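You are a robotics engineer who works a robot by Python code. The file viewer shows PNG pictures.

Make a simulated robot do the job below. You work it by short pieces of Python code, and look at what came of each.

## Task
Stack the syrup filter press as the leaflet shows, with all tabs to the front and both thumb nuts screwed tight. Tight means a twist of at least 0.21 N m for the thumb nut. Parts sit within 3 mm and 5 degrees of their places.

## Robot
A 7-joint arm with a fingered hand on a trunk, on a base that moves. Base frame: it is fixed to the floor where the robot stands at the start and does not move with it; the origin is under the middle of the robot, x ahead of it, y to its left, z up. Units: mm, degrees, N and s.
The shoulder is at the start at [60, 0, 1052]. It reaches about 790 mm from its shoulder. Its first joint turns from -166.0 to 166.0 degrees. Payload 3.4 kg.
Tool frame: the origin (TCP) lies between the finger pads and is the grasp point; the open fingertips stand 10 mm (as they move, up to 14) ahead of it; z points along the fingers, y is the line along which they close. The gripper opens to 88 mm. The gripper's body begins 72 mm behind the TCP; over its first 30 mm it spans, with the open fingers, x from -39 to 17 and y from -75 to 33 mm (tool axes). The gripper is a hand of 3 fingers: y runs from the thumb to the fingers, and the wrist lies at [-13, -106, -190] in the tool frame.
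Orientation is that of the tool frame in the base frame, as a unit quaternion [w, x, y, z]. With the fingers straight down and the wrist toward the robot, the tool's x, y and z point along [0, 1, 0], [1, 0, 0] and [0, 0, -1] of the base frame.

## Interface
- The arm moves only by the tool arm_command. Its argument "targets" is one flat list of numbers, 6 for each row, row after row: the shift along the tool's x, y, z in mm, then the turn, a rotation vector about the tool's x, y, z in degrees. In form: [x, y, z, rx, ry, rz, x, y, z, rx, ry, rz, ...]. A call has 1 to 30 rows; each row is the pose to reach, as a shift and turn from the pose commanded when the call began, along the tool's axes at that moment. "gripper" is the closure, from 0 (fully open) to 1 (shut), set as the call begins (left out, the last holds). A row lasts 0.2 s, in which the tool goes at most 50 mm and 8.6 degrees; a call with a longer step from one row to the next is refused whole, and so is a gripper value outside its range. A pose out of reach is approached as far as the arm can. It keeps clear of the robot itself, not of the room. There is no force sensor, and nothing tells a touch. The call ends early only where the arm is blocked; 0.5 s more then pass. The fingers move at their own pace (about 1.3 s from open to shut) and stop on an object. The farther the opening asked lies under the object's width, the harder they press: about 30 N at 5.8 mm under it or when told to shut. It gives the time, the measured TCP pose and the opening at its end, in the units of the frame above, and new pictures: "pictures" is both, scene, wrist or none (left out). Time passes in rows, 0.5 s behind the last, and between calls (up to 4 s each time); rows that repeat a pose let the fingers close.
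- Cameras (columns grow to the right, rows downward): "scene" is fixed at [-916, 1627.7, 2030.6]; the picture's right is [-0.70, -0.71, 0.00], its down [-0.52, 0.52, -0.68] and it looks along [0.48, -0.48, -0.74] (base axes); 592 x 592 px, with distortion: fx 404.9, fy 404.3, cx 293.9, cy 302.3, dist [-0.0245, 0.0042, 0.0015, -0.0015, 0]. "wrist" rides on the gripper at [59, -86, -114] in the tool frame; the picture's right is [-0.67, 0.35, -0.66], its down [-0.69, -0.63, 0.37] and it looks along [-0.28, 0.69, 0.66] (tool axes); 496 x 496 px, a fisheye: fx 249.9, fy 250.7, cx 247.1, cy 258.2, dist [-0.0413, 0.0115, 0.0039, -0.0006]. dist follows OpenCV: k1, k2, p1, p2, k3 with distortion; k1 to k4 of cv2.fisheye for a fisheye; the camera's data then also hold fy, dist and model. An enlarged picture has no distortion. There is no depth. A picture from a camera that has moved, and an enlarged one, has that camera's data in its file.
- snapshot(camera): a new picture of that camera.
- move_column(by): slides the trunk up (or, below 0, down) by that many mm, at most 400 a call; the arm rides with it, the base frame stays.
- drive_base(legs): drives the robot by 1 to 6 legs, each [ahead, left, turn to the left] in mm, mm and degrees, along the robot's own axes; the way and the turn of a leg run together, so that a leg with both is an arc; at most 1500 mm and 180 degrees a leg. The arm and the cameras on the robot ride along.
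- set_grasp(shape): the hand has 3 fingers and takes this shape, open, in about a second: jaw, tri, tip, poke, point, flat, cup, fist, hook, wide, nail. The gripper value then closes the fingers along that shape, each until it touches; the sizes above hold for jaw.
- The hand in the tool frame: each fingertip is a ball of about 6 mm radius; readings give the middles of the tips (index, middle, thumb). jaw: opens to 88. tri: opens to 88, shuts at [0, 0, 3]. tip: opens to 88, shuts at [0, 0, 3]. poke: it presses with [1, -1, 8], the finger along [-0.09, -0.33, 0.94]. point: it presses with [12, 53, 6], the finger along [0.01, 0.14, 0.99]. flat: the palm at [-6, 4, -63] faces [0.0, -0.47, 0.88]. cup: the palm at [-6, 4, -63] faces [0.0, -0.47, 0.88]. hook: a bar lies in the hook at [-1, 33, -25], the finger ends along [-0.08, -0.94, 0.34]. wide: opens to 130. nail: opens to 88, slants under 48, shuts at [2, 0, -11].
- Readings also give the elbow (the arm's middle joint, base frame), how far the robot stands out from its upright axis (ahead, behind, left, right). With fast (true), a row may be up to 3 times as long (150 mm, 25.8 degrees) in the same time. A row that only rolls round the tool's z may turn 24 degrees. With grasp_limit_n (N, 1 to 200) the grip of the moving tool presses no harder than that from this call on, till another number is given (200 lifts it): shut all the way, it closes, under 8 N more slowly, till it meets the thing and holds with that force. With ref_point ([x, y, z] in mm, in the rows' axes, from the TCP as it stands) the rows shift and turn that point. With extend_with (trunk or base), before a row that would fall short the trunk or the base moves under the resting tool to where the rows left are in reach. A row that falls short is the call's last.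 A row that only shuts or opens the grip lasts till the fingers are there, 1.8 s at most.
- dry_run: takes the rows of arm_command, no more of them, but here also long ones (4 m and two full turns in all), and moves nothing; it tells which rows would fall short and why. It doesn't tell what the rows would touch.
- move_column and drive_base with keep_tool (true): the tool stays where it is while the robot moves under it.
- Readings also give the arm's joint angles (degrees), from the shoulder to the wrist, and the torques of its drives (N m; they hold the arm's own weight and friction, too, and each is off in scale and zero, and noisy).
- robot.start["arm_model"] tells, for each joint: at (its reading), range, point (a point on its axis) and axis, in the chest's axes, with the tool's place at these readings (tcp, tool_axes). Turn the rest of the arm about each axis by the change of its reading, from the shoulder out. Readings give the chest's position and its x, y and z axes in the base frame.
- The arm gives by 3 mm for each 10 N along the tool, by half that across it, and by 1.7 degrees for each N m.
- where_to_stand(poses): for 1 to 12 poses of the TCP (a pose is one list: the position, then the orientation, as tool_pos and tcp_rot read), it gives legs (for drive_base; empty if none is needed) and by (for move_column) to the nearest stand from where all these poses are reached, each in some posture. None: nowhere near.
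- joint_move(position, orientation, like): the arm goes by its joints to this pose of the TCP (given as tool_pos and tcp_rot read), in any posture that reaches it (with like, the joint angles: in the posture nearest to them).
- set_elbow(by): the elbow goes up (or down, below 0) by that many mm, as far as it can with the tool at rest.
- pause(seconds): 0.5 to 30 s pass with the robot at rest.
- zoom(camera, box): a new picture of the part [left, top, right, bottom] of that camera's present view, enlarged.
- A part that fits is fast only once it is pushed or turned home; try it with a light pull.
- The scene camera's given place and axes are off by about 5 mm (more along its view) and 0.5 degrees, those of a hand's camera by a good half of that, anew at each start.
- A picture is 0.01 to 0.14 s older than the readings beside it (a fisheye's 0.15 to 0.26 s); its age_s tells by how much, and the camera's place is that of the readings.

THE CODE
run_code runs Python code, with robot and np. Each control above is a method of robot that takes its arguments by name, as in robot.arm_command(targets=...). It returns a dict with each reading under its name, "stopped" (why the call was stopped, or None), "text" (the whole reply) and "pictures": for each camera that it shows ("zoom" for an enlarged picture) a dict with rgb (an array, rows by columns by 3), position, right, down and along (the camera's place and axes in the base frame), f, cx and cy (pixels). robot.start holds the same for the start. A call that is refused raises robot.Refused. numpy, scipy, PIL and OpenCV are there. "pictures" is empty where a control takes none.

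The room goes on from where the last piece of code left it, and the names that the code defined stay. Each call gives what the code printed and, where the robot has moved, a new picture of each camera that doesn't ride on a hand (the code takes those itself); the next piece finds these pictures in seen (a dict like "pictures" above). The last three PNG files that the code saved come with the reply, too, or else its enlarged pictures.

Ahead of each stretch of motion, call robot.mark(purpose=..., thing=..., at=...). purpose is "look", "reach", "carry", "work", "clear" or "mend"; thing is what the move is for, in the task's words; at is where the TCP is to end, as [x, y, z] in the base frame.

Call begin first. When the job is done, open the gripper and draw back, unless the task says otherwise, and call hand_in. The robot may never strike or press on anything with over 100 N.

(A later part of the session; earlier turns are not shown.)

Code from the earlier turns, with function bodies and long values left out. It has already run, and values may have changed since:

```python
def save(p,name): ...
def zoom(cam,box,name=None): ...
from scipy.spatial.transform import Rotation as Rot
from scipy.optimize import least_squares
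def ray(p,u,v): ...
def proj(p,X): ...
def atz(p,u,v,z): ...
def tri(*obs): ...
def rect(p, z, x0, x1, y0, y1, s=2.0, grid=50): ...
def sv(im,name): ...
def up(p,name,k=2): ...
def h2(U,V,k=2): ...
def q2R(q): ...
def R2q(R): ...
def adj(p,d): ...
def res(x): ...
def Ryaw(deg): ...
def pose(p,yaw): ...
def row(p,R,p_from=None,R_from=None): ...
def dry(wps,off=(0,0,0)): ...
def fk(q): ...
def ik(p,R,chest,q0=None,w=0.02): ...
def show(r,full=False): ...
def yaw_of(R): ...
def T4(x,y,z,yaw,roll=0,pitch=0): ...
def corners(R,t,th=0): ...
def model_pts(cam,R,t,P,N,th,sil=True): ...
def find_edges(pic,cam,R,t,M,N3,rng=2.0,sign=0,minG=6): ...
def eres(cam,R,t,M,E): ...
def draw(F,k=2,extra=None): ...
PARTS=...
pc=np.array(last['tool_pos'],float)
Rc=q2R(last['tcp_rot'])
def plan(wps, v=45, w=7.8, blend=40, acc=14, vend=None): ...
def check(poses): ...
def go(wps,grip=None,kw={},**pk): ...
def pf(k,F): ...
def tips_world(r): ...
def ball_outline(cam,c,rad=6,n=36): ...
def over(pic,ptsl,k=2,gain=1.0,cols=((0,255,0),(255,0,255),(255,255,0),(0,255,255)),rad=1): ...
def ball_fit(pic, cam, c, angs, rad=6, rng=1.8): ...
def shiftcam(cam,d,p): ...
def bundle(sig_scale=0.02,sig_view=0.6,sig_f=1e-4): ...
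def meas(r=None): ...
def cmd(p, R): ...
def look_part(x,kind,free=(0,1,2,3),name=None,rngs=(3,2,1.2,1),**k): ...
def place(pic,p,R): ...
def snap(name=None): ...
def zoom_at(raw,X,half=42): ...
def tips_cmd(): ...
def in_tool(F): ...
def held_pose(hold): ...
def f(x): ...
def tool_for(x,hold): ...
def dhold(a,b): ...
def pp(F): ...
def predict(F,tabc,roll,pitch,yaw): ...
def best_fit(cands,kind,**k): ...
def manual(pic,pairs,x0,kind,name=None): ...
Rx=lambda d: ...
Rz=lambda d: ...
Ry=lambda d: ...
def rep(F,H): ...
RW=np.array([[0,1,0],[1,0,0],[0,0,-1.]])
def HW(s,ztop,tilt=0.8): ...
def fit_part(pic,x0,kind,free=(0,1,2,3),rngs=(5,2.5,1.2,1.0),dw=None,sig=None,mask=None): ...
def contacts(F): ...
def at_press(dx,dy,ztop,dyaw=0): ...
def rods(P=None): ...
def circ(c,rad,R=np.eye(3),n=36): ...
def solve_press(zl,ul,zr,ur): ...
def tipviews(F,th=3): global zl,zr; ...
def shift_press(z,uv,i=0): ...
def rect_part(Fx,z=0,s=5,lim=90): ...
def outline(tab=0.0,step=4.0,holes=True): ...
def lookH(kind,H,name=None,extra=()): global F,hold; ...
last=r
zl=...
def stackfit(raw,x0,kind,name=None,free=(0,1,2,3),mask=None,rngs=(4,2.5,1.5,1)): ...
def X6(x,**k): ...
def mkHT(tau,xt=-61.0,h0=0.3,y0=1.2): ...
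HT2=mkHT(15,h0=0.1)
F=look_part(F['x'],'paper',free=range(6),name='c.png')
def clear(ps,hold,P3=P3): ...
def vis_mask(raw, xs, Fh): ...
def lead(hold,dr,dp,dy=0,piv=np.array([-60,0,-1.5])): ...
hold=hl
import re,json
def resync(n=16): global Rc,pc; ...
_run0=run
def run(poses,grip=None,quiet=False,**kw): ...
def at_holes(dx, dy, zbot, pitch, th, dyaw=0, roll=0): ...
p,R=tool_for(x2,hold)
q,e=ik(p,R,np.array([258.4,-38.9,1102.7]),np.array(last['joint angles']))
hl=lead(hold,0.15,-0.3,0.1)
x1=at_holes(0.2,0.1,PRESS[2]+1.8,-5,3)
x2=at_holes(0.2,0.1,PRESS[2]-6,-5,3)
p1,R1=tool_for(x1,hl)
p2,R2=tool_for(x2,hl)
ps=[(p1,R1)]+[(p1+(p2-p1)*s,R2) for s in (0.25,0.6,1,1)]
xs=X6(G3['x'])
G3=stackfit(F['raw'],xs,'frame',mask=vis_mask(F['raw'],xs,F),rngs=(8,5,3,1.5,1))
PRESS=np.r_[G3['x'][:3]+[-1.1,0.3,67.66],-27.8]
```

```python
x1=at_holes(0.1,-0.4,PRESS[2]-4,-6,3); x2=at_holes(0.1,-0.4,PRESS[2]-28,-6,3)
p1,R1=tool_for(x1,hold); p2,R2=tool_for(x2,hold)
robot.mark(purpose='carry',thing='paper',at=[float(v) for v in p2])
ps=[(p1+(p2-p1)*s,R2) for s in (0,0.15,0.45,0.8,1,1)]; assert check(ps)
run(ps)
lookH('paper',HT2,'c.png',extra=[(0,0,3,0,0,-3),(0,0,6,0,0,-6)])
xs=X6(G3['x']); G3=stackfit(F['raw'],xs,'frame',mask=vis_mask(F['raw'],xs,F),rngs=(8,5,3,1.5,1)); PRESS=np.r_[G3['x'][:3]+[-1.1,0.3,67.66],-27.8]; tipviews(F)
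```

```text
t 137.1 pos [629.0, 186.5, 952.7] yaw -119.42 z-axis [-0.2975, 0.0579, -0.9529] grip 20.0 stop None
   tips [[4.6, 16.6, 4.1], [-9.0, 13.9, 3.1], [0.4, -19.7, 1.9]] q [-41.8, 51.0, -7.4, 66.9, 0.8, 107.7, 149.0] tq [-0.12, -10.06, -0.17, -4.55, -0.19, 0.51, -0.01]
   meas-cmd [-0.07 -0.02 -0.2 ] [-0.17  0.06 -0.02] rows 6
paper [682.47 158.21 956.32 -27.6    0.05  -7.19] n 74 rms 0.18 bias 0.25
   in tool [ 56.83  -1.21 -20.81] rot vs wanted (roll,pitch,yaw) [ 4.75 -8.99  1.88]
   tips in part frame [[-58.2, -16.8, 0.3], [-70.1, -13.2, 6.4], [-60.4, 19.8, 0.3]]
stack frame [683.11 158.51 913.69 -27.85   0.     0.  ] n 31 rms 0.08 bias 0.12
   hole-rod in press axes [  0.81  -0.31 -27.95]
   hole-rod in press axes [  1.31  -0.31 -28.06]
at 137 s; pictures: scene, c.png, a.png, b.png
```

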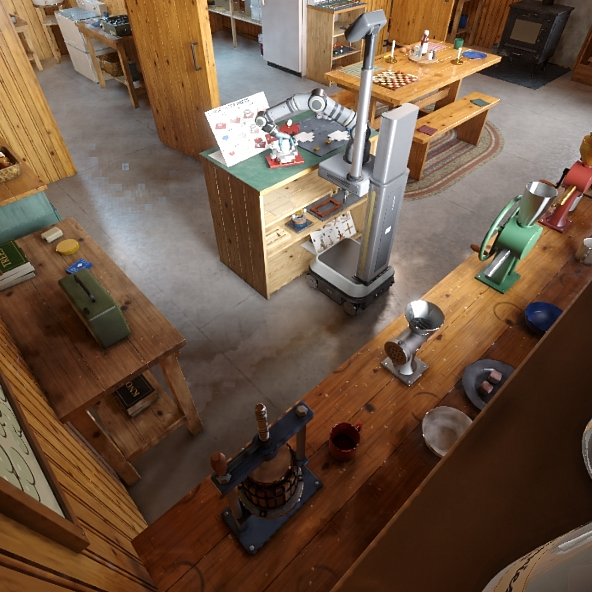

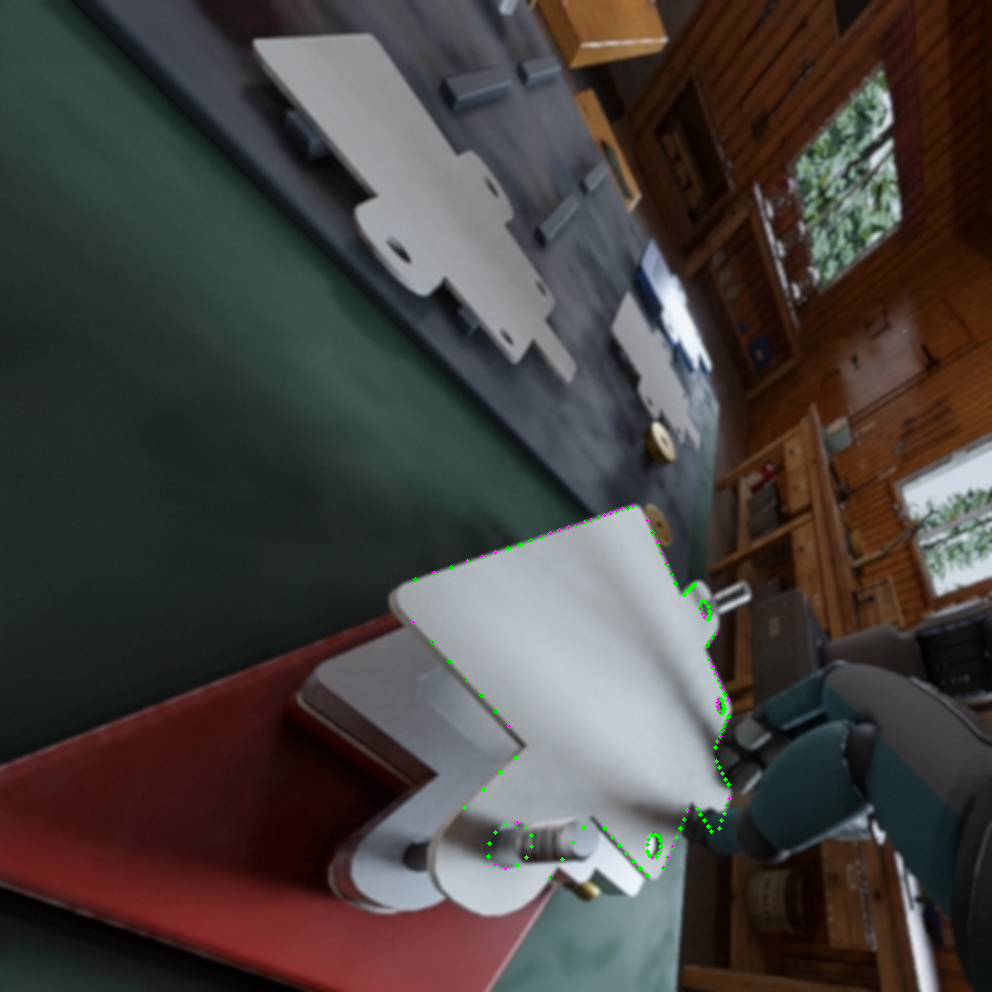

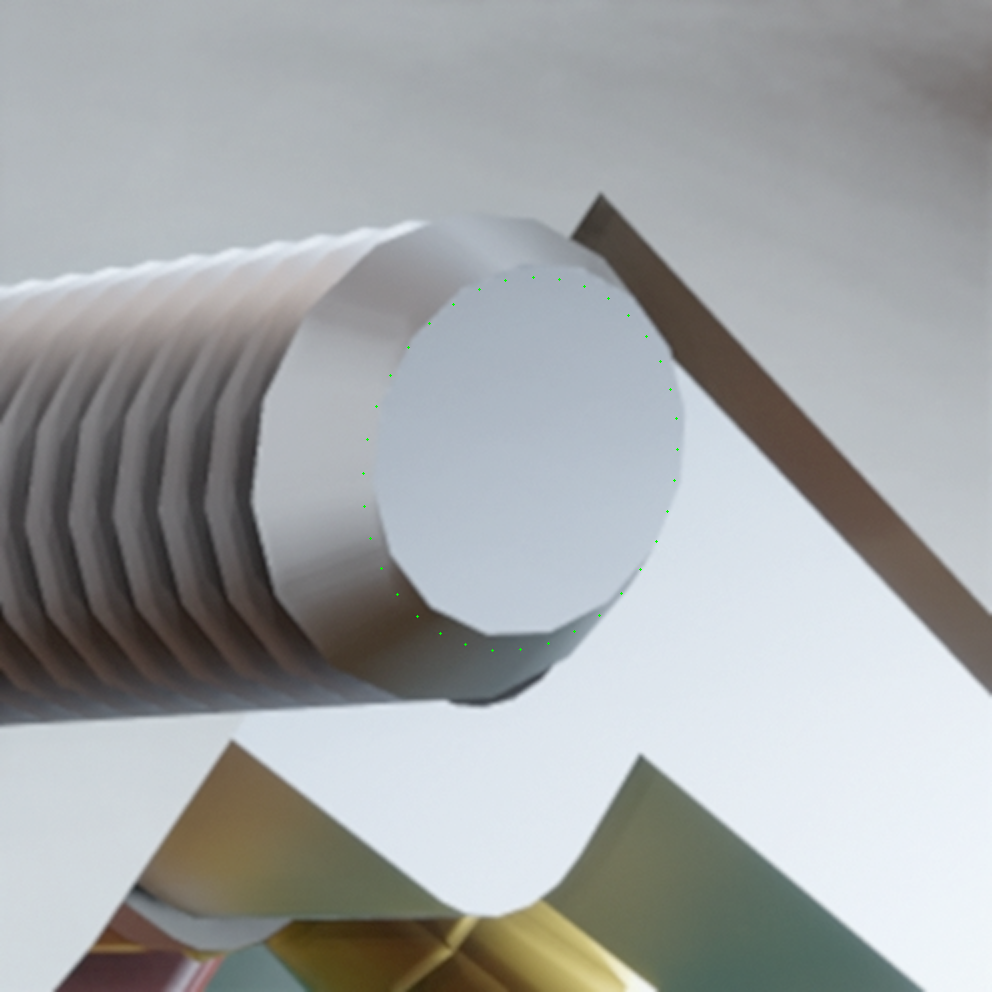

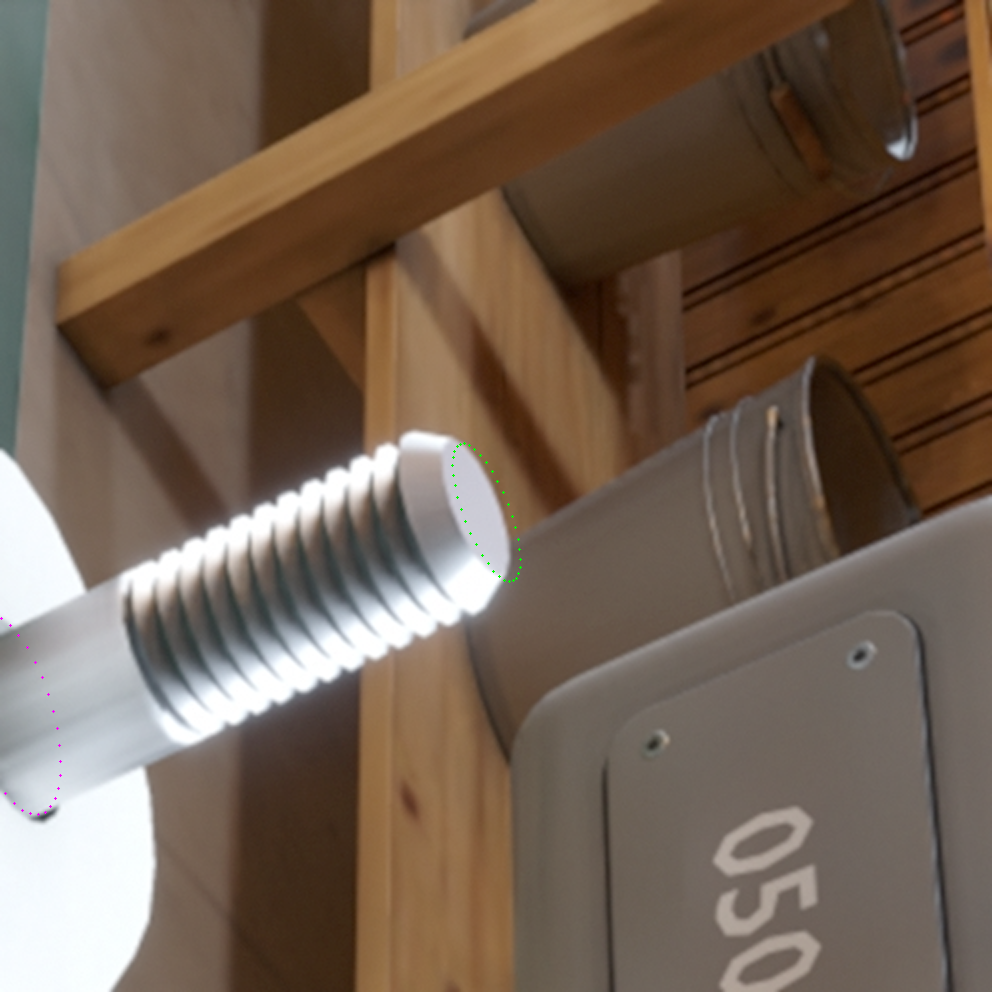

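```python
x2=at_holes(0.0,-0.2,G3['x'][2]+10.5,-3.5,3)
p2,R2=tool_for(x2,hold)
robot.mark(purpose='carry',thing='paper',at=[float(v) for v in p2])
ps=plan([(p2,R2)],v=10,acc=6); ps+=[ps[-1]]; assert check(ps)
run(ps)
lookH('paper',HT2,'c.png')
zoom('scene',[268,125,308,165],'a.png');
```

```text
t 138.3 pos [628.9, 187.0, 927.0] yaw -119.06 z-axis [-0.3492, 0.0877, -0.9329] grip 20.1 stop None
   tips [[5.5, 14.5, 4.1], [-9.0, 13.9, 3.1], [0.4, -20.2, 2.1]] q [-40.3, 55.0, -6.6, 65.1, 2.3, 106.8, 146.9] tq [0.18, -10.37, -0.05, -5.01, -0.13, 0.58, -0.04]
   meas-cmd [ 0.52 -0.27 -0.66] [-0.03 -0.09  0.2 ] rows 5
paper [681.59 158.67 927.79 -27.88  -0.37  -3.96] n 72 rms 0.18 bias 0.25
   in tool [ 56.51  -1.03 -21.32] rot vs wanted (roll,pitch,yaw) [ 4.39 -9.44  1.74]
   tips in part frame [[-57.2, -14.7, -0.6], [-70.0, -13.2, 6.2], [-60.4, 20.3, 0.1]]
at 138 s; pictures: scene, c.png, a.png
```

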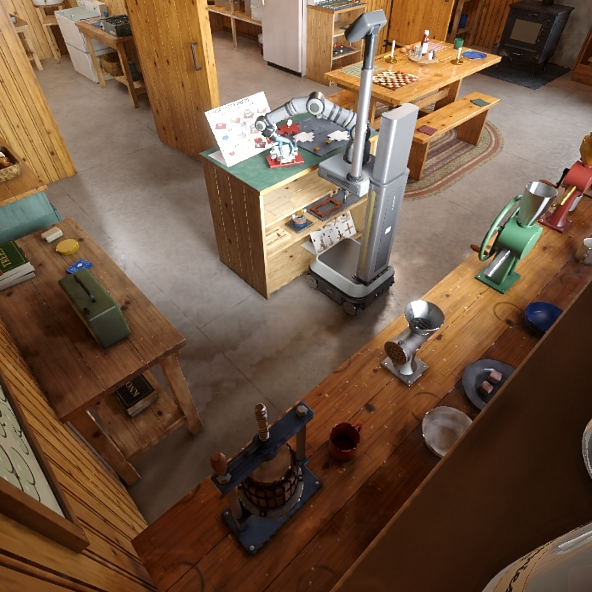

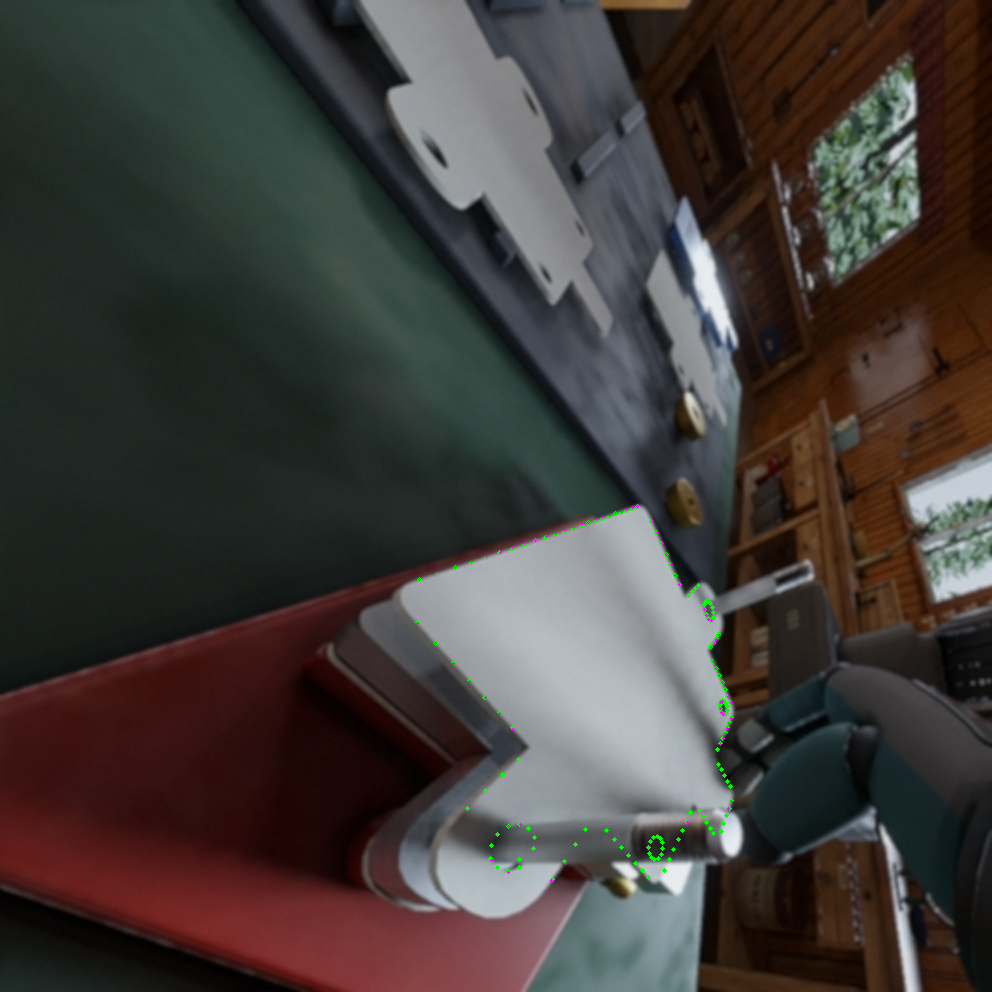

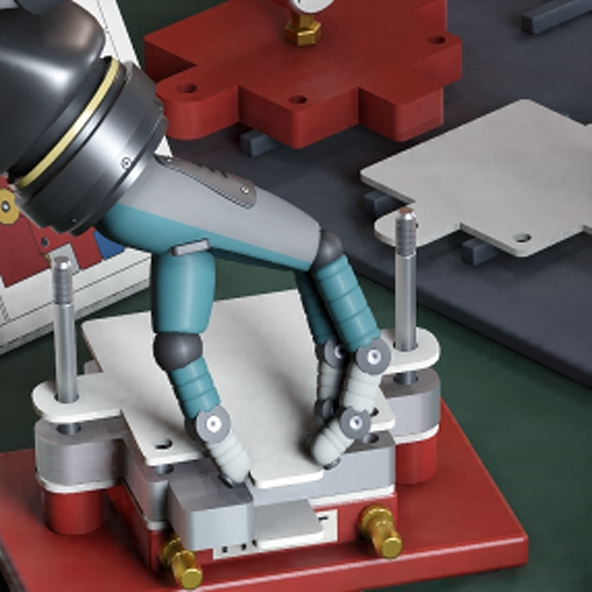

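```python
HB=(np.array([0.8,0.2,-3.6]),RW@Ry(1.67))
xB=X6(PARTS['B'][1]); pT,RT=tool_for(xB,HB); print(pT,yaw_of(RT))
up1=np.array([620,191,1008.])
wps=[(up1,Ryaw(-112),30),(np.array([700.,-80,1010]),Ryaw(-55)),(pT+[0,8,75],RT),(pT+[0,0,26],RT,20)]
ps=plan(wps,blend=[25,120,40]); print(len(ps)); assert check(ps)
robot.mark(purpose='clear',thing='paper',at=[float(v) for v in up1])
r=robot.set_grasp(shape='wide'); last=r; show(r)
zoom('scene',[268,125,308,165],'a.png');
```

```text
[ 654.14 -448.19  883.  ] -0.6300000000000001
23
t 139.3 pos [629.0, 186.9, 926.9] yaw -119.06 z-axis [-0.3492, 0.0877, -0.9329] grip 124.5 stop None
   tips [[5.4, 67.9, -10.2], [-10.4, 68.2, -8.1], [0.6, -68.2, -9.2]] q [-40.3, 55.0, -6.6, 65.2, 2.3, 106.7, 146.9] tq [-0.38, -10.26, -0.08, -5.1, -0.16, 0.68, 0.01]
at 139 s; pictures: scene, a.png
```

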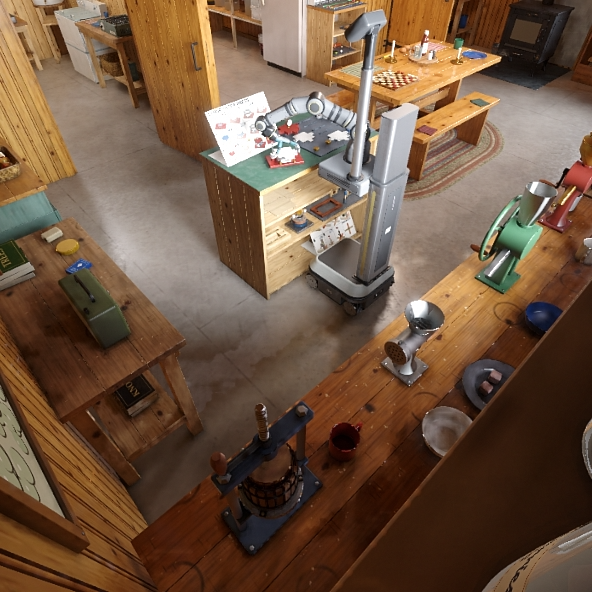

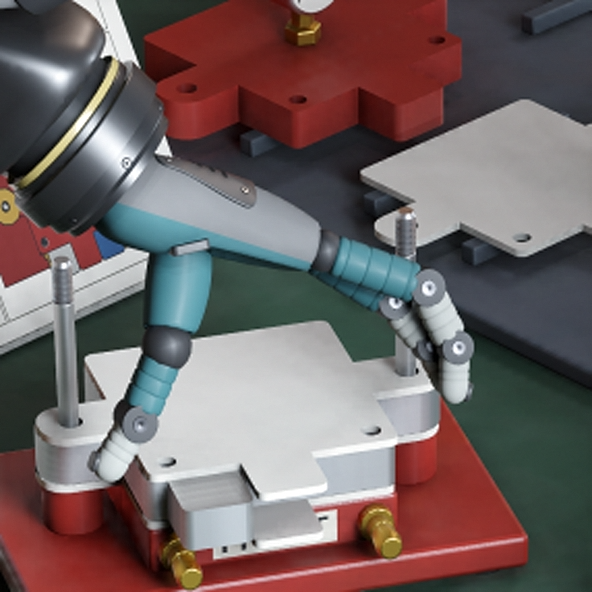

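```python
robot.mark(purpose='reach',thing='blue plate',at=[float(v) for v in pT])
run(ps+[ps[-1]],grip=1-112/130,grasp_limit_n=200)
F=look_part(xB,'blue',name='c.png',rngs=(8,5,3,2,1.2,1)); pf('B',F); rep(F,HB); contacts(F)
up(F['raw'],'a.png')
```

```text
t 145.4 pos [654.1, -449.5, 907.2] yaw -0.81 z-axis [0.0283, -0.0002, -0.9996] grip 112.1 stop None
   tips [[5.1, 60.6, -4.1], [-9.8, 61.9, -3.8], [-0.5, -61.8, -4.5]] q [62.1, 46.0, 0.5, 82.0, 51.3, 43.7, -96.9] tq [0.11, -10.66, 0.69, -4.87, 0.16, 0.02, -0.04]
   meas-cmd [-0.04 -1.31 -1.8 ] [ 0.01  0.05 -0.18] rows 24
B [ 654.47 -444.13  887.69   -0.54    0.      0.  ] n 80 rms 0.13 bias 0.12
   in tool [ 4.06 -0.34 21.3 ] rot vs wanted (roll,pitch,yaw) [ 0.   -0.    0.09]
   tips in part frame [[60.2, 0.9, 27.2], [61.5, -14.0, 26.9], [-62.2, -4.5, 24.0]]
at 145 s; pictures: scene, c.png, a.png
```

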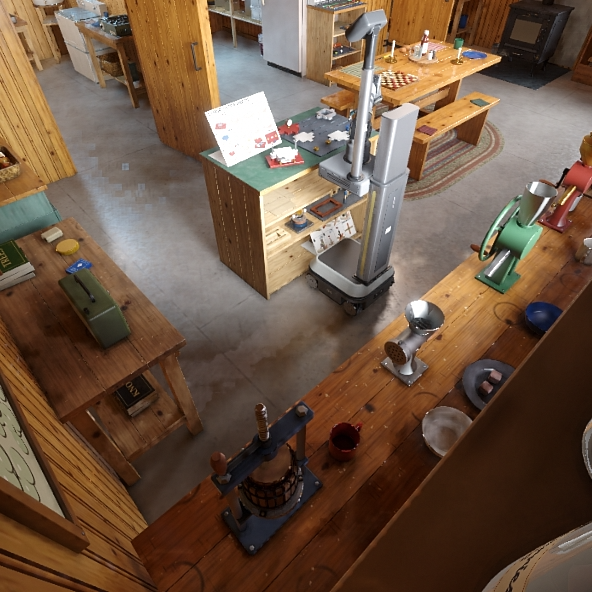

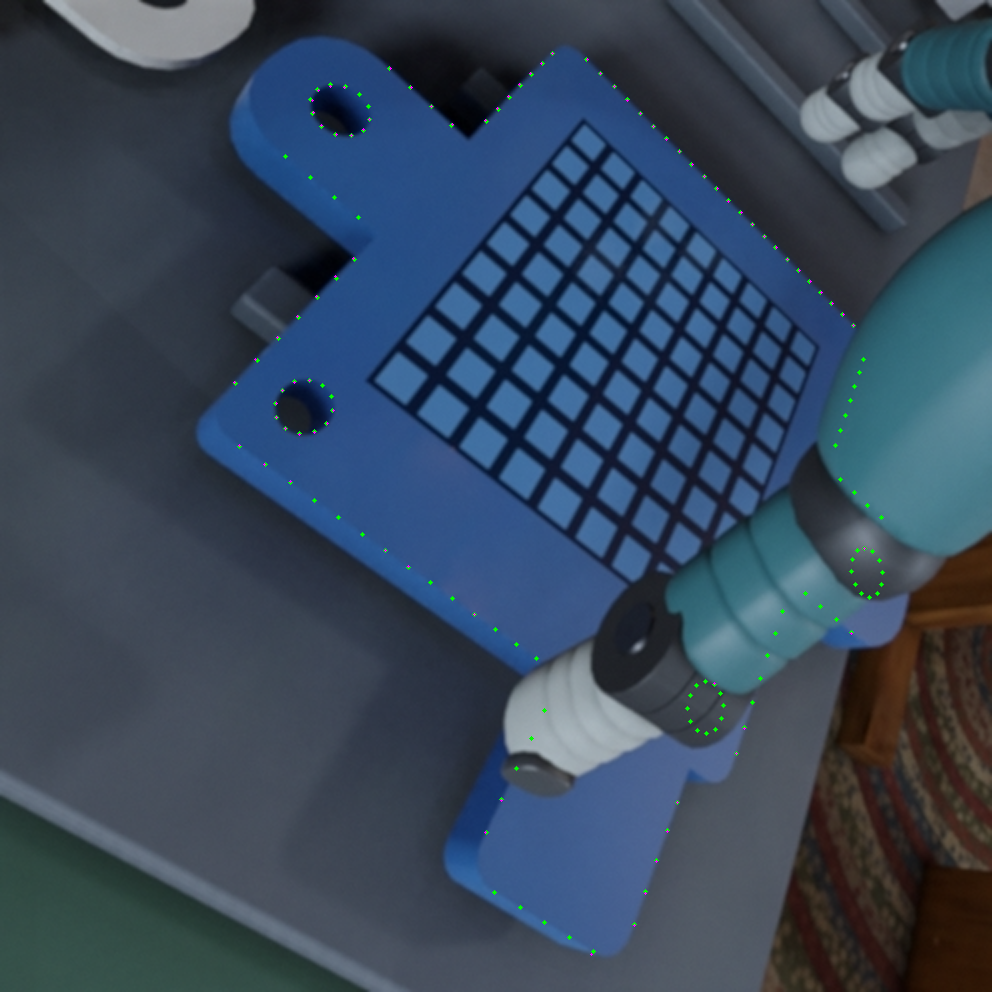

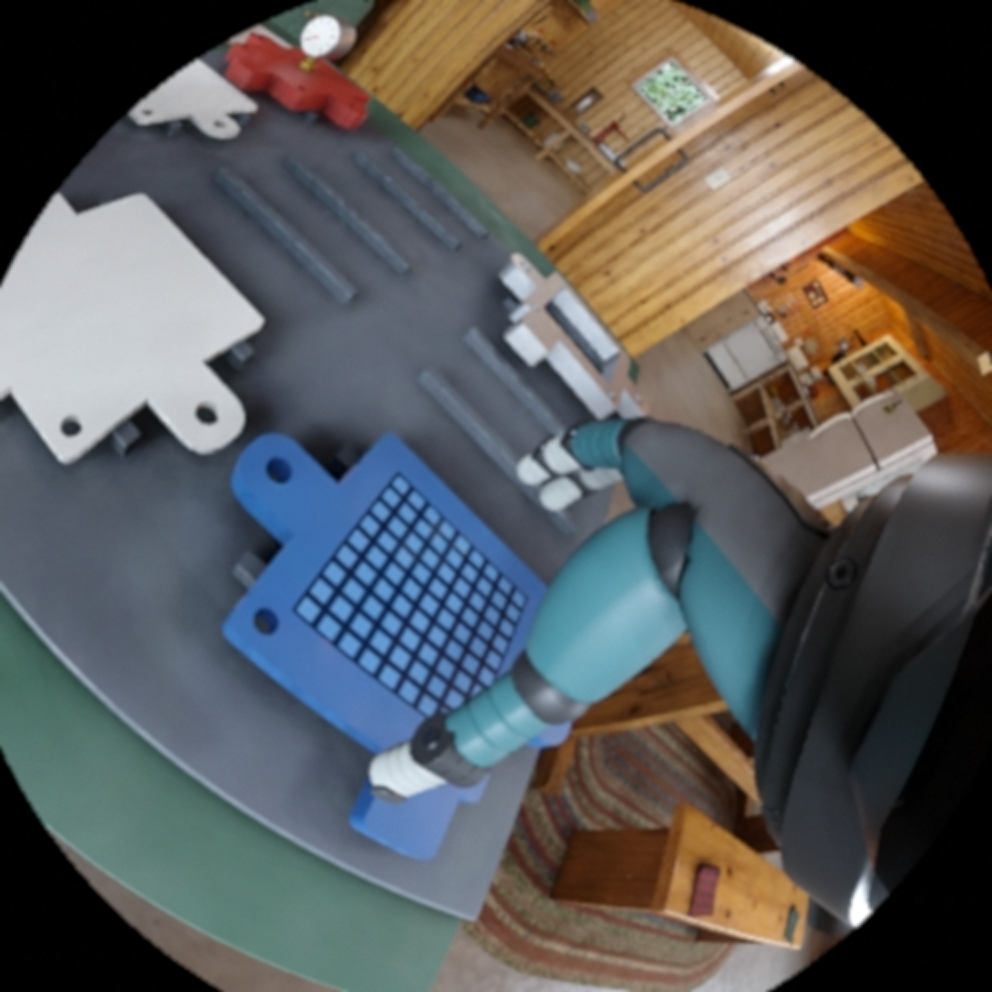

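```python
pT,RT=tool_for(F['x'],HB); pT=pT+[0,-1.0,-0.8]
robot.mark(purpose='reach',thing='blue plate',at=[float(v) for v in pT])
ps=plan([(pT,RT)],v=12,acc=8); run(ps+[ps[-1]])
F=look_part(F['x'],'blue',name='c.png',rngs=(5,3,2,1.2,1)); pf('B',F); rep(F,HB); contacts(F)
```

```text
t 146.3 pos [655.4, -447.1, 884.0] yaw -0.81 z-axis [0.0254, -0.003, -0.9997] grip 112.1 stop None
   tips [[5.1, 60.6, -4.1], [-9.8, 61.9, -3.8], [-0.5, -61.8, -4.5]] q [62.9, 48.8, 1.8, 82.3, 52.7, 41.2, -99.8] tq [-0.02, -10.17, 0.78, -4.59, 0.15, 0.05, -0.05]
   meas-cmd [ 1.03 -1.17  0.71] [-0.15  0.21 -0.27] rows 4
B [ 654.52 -444.97  884.98   -0.48    0.      0.  ] n 104 rms 0.16 bias 0.12
   in tool [ 0.97  0.19 -1.69] rot vs wanted (roll,pitch,yaw) [-0.   -0.    0.06]
   tips in part frame [[60.3, 4.1, 4.2], [61.6, -10.8, 3.9], [-62.0, -1.4, 1.0]]
at 146 s; pictures: scene, c.png
```

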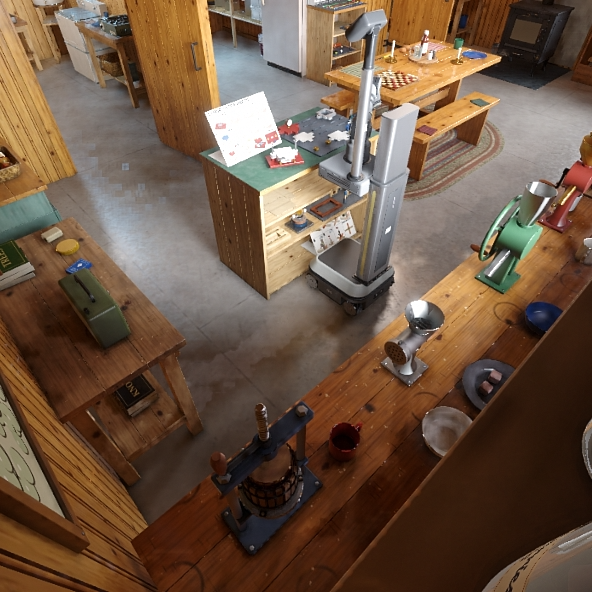

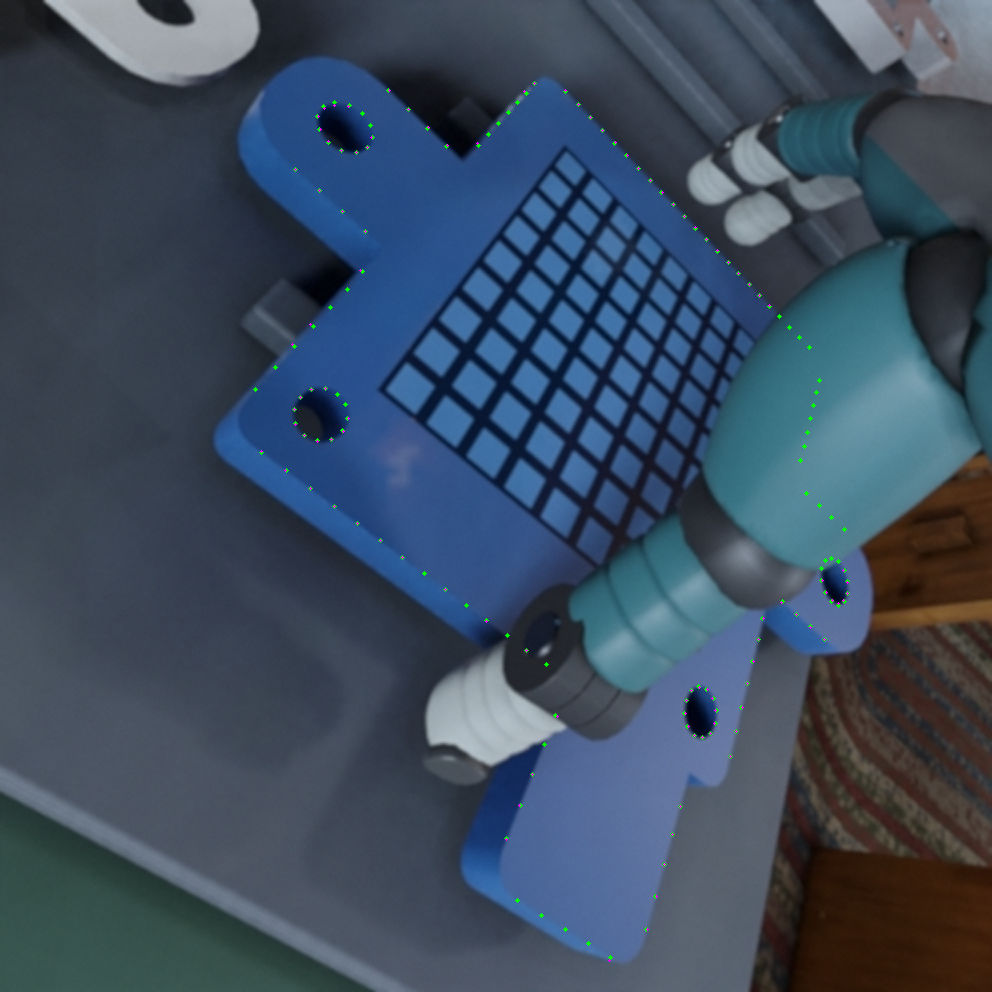

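```python
p=pc+[0,0,-2.4]
run([(p,Rc)],quiet=True)
run([(p,Rc)]*4,grip=1.0,grasp_limit_n=12)
hold=(in_tool(F)[0]+[0,0,-4.8+2.4],in_tool(F)[1]); hold=in_tool(F); lookH('blue',HB,'c.png')
```

```text
t 148.8 pos [654.3, -447.3, 882.1] yaw -0.32 z-axis [0.0311, -0.0029, -0.9995] grip 93.6 stop None
   tips [[5.3, 51.8, 0.7], [-8.8, 49.5, 2.7], [0.6, -57.7, -0.7]] q [63.1, 49.0, 2.0, 82.3, 52.7, 41.6, -100.4] tq [-0.9, -8.21, 0.08, -2.73, -0.25, 0.13, -0.01]
   meas-cmd [-0.07 -1.37  1.21] [-0.16 -0.11  0.21] rows 4
blue [ 651.92 -445.69  884.54   -0.81    0.07    0.27] n 108 rms 0.17 bias 0.12
   in tool [ 0.22 -2.35 -3.72] rot vs wanted (roll,pitch,yaw) [ 0.07  0.27 -0.27]
   tips in part frame [[54.2, 5.3, -2.6], [52.1, -8.8, -4.6], [-55.2, 0.1, -4.9]]
at 149 s; pictures: scene, c.png
```

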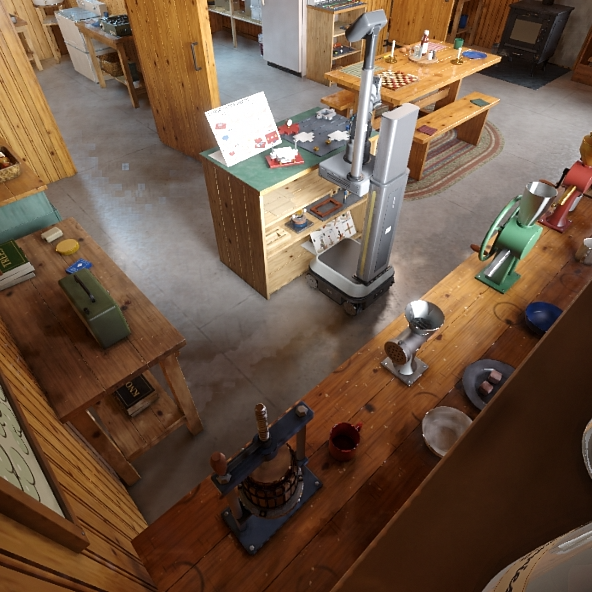

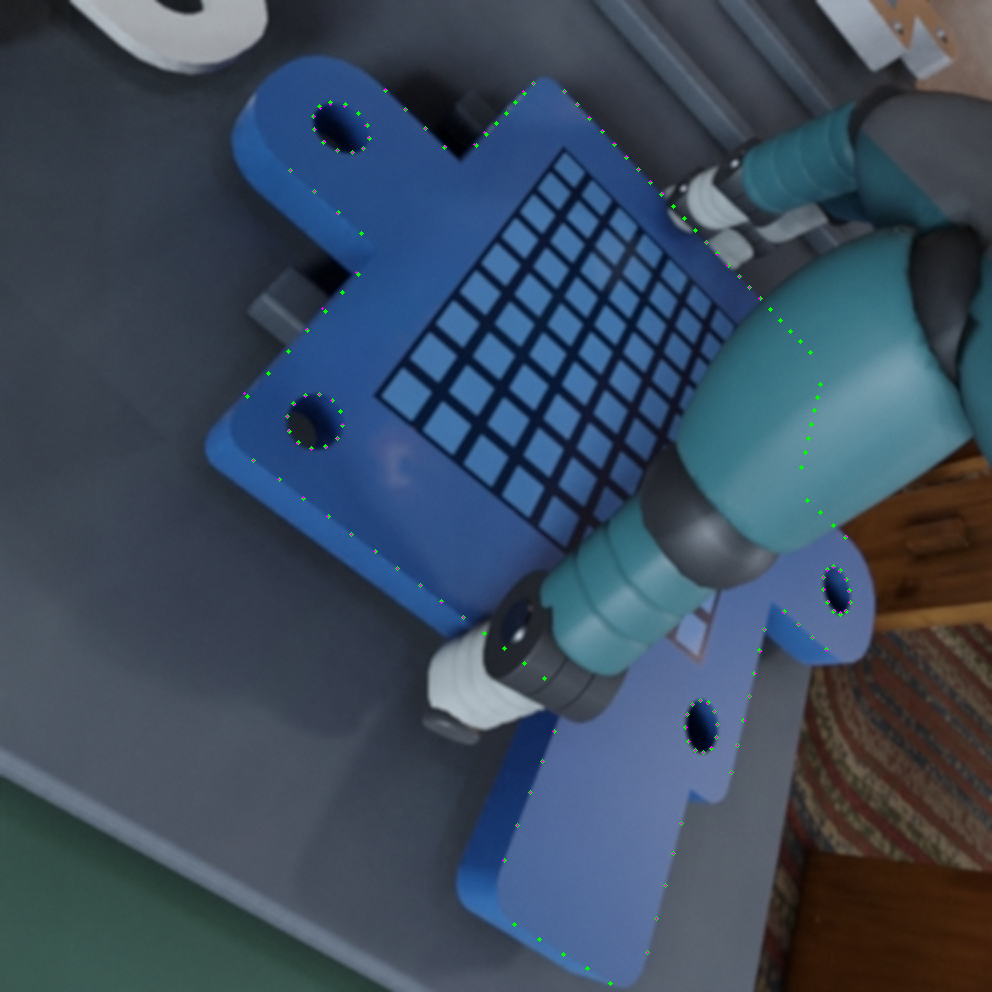

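```python
p=pc+[0,0,13]
robot.mark(purpose='carry',thing='blue plate',at=[float(v) for v in p])
ps=plan([(p,Rc)],v=7,acc=5); run(ps+[ps[-1]]*2)
lookH('blue',HB,'c.png',extra=[(0,0,-3,0,0,0),(0,0,-3,0,5,0),(0,0,-3,0,-5,0)])
```

```text
t 150.4 pos [654.9, -447.5, 897.7] yaw -0.49 z-axis [0.0269, -0.0015, -0.9996] grip 60.5 stop None
   tips [[3.7, 26.1, 3.4], [-9.5, 33.7, 2.8], [0.2, -37.7, 3.5]] q [62.6, 47.0, 1.3, 82.4, 51.7, 42.7, -98.3] tq [-1.58, -8.02, 0.79, -3.39, 0.04, 0.04, -0.05]
   meas-cmd [ 0.53 -1.57  3.81] [-0.07  0.13  0.05] rows 5
blue [ 652.   -444.35  892.     -2.98   -5.      3.01] n 46 rms 0.20 bias 0.12
   in tool [ 1.56 -2.44  1.82] rot vs wanted (roll,pitch,yaw) [-4.93  3.11 -2.31]
   tips in part frame [[28.5, 3.3, 1.0], [36.5, -9.6, 1.2], [-34.9, -2.4, -4.8]]
at 151 s; pictures: scene, c.png
```

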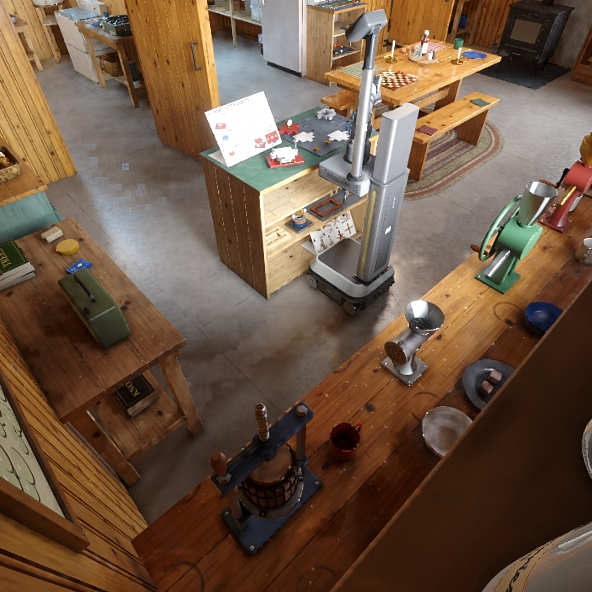

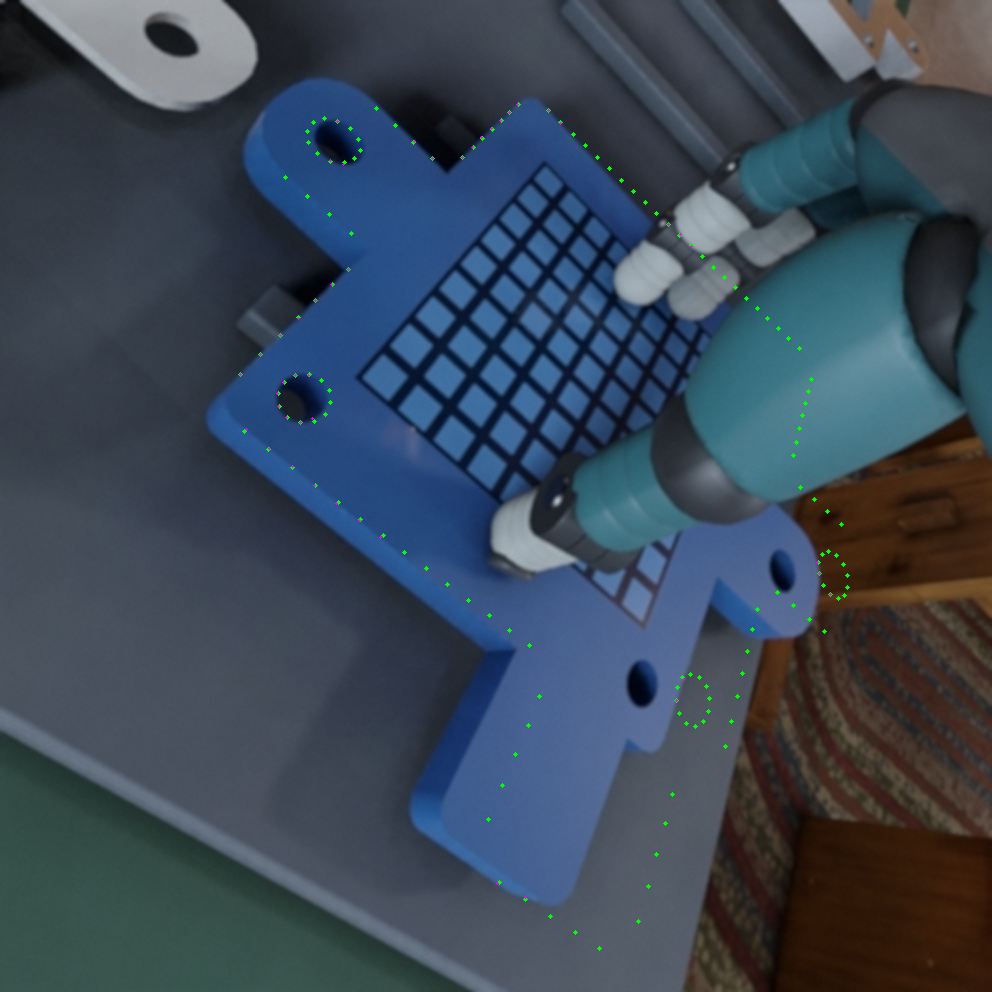

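```python
best=None
for dx in (0,-4,-8,4):
  for dz in (-2,-5):
    try:
        Fq=look_part([652+dx,-445,886+dz,-1],'blue',rngs=(8,5,3,2,1.2,1))
        if best is None or Fq['n']>best['n']: best=Fq
    except Exception as e: pass
F=fit_part(best['pic'],best['x'],'blue',free=range(6),rngs=(2,1.2,1)); F['raw']=best['raw']; pf('B',F); contacts(F); sv(draw(F),'c.png'); print(last['text'])
```

```text
B [ 655.28 -445.5   884.17   -2.93    0.04   -0.14] n 108 rms 0.13 bias 0.12
   tips in part frame [[25.1, 4.3, 7.0], [33.3, -8.6, 7.8], [-38.4, -1.8, 5.2]]
clock: 150.4
tool_pos: [654.9, -447.5, 897.7]
tcp_rot: [0.01, 0.71, 0.704, 0.009]
grip_width: 60.5
shape: wide
fingertips: [[3.7, 26.1, 3.4], [-9.5, 33.7, 2.8], [0.2, -37.7, 3.5]]
joint angles: [62.6, 47.0, 1.3, 82.4, 51.7, 42.7, -98.3]
joint torques: [-1.58, -8.02, 0.79, -3.39, 0.04, 0.04, -0.05]
elbow: [419.1, -227.8, 1255.2]
joints allow a turn about the tool's z of: [170.0, -50.0]
trunk travel left (down, up): [-576.0, 14.0]
robot x, y, heading: [258.8, -38.7, -0.0]
stands out: [454.0, 267.0, 257.0, 464.0]
chest position: [257.6, -39.9, 1102.6]
chest axes: [[1.0, -0.0015, 0.0009], [0.0015, 1.0, -0.0002], [-0.0009, 0.0002, 1.0]]
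at 151 s; pictures: c.png
```

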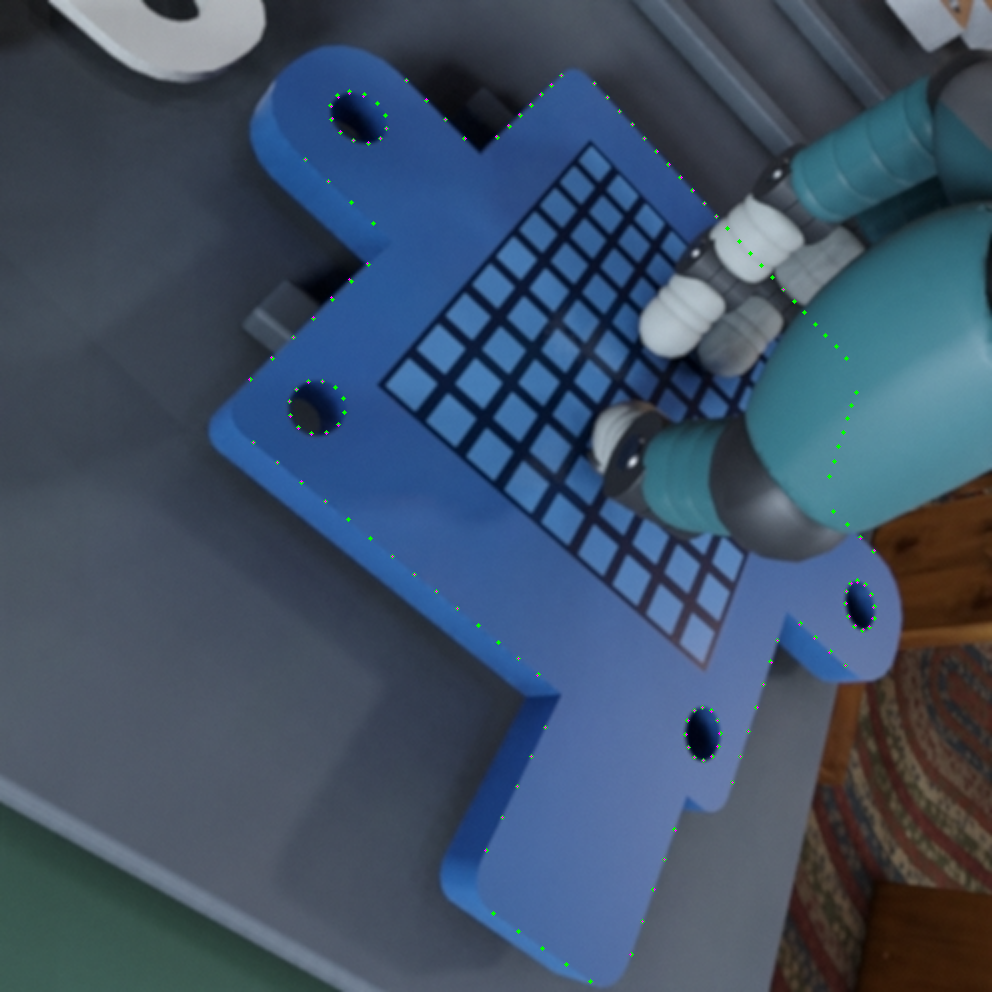

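```python
BIAS=np.array([-0.8,1.9,1.85])
TIP0=np.array([[5.1,17,3.5],[-9.3,17,2.9],[0.3,-19.5,3.0]])
def ctrue(F,tips=None):
    o,R=in_tool(F); T=np.array(last['fingertips'] if tips is None else tips); print('   true tips',((T-(o-BIAS))@R).round(1).tolist())
def mk_lean(tau,roll,xi,hi,yc):
    R=np.diag([1.,-1,-1])@Ry(-tau)@Rx(roll); T=TIP0@R
    o_part=np.array([T[0,0]-xi,(T[0,1]+T[2,1])/2-yc-0.4,T[0,2]-hi]); o=R@o_part
    print('tips',((TIP0-o)@R).round(1).tolist()); return (o+BIAS,R)
HB2=mk_lean(23,3.0,-58.3,-4.0,-28); print(HB2)
xB=X6(F['x'][:4]); xB[2]+=2.0
pT,RT=tool_for(xB,HB2); print(pT,yaw_of(RT),RT[:,2])
Rp,_=T4(*xB); ph=pT+Rp@np.array([-3,0,20])
ps=plan([(pc+[-6,-3,14],Rc),(ph+[12,5,8],Rot.from_rotvec(0.8*Rot.from_matrix(RT@Rc.T).as_rotvec()).as_matrix()@Rc),(ph,RT)],v=30,w=8.2,acc=12,blend=[7,20]); print(len(ps),check(ps)); print(np.array([p for p,R in ps]).round(0))
```

```text
tips [[-58.3, -45.9, -4.0], [-71.3, -45.6, 2.2], [-62.5, -9.3, -3.6]]
(array([ 55.47, -26.71, -23.32]), array([[ 0.92, -0.02, -0.39],
       [ 0.  , -1.  ,  0.05],
       [-0.39, -0.05, -0.92]]))
[ 593.83 -469.06  887.78] -92.93121639650687 [-0.39 -0.03 -0.92]
14 True
[[ 650. -448.  904.]
 [ 645. -450.  909.]
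 [ 640. -452.  909.]
 [ 635. -453.  910.]
 [ 630. -455.  911.]
 [ 625. -456.  912.]
 [ 621. -458.  913.]
 [ 616. -460.  914.]
 [ 611. -461.  914.]
 [ 606. -463.  915.]
 [ 601. -465.  915.]
 [ 596. -467.  911.]
 [ 593. -468.  909.]
 [ 591. -469.  908.]]
at 151 s; pictures: scene
```

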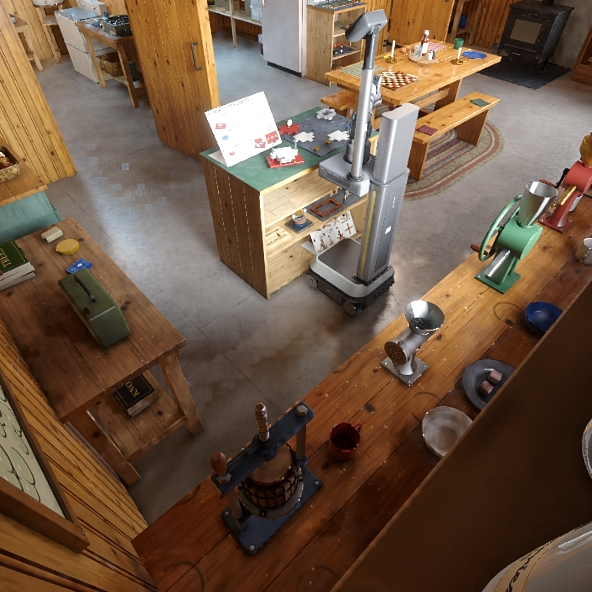

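```python
ps=plan([(pc+[0,0,14],Rc),(ph+[12,5,8],Rot.from_rotvec(0.8*Rot.from_matrix(RT@Rc.T).as_rotvec()).as_matrix()@Rc),(ph,RT)],v=30,w=8.2,acc=12,blend=[5,20]); assert check(ps)
robot.mark(purpose='mend',thing='blue plate',at=[float(v) for v in pT])
run(ps+[ps[-1]],grip=1-39/130,grasp_limit_n=200)
F=look_part(xB,'blue',name='c.png',rngs=(8,5,3,2,1.2,1)); pf('B',F); rep(F,HB2); ctrue(F)
```

```text
t 154.7 pos [590.3, -469.9, 908.2] yaw -93.11 z-axis [-0.3948, -0.0282, -0.9183] grip 38.9 stop None
   tips [[4.9, 25.0, 3.4], [-9.1, 25.2, 3.0], [0.1, -27.1, 2.7]] q [-2.4, 79.1, -76.2, 85.8, 39.6, 45.7, 24.5] tq [0.25, -8.61, -4.48, -1.16, -0.32, -0.25, 0.02]
   meas-cmd [-0.53 -1.    0.42] [-0.09  0.13 -0.19] rows 15
B [ 652.9  -447.76  885.04   -3.07    0.      0.  ] n 124 rms 0.15 bias 0.12
   in tool [ 64.44 -25.44  -4.07] rot vs wanted (roll,pitch,yaw) [-0.   -0.   -0.14]
   true tips [[-59.1, -51.6, 17.7], [-71.8, -51.6, 23.6], [-63.3, 0.5, 17.5]]
at 155 s; pictures: scene, c.png
```

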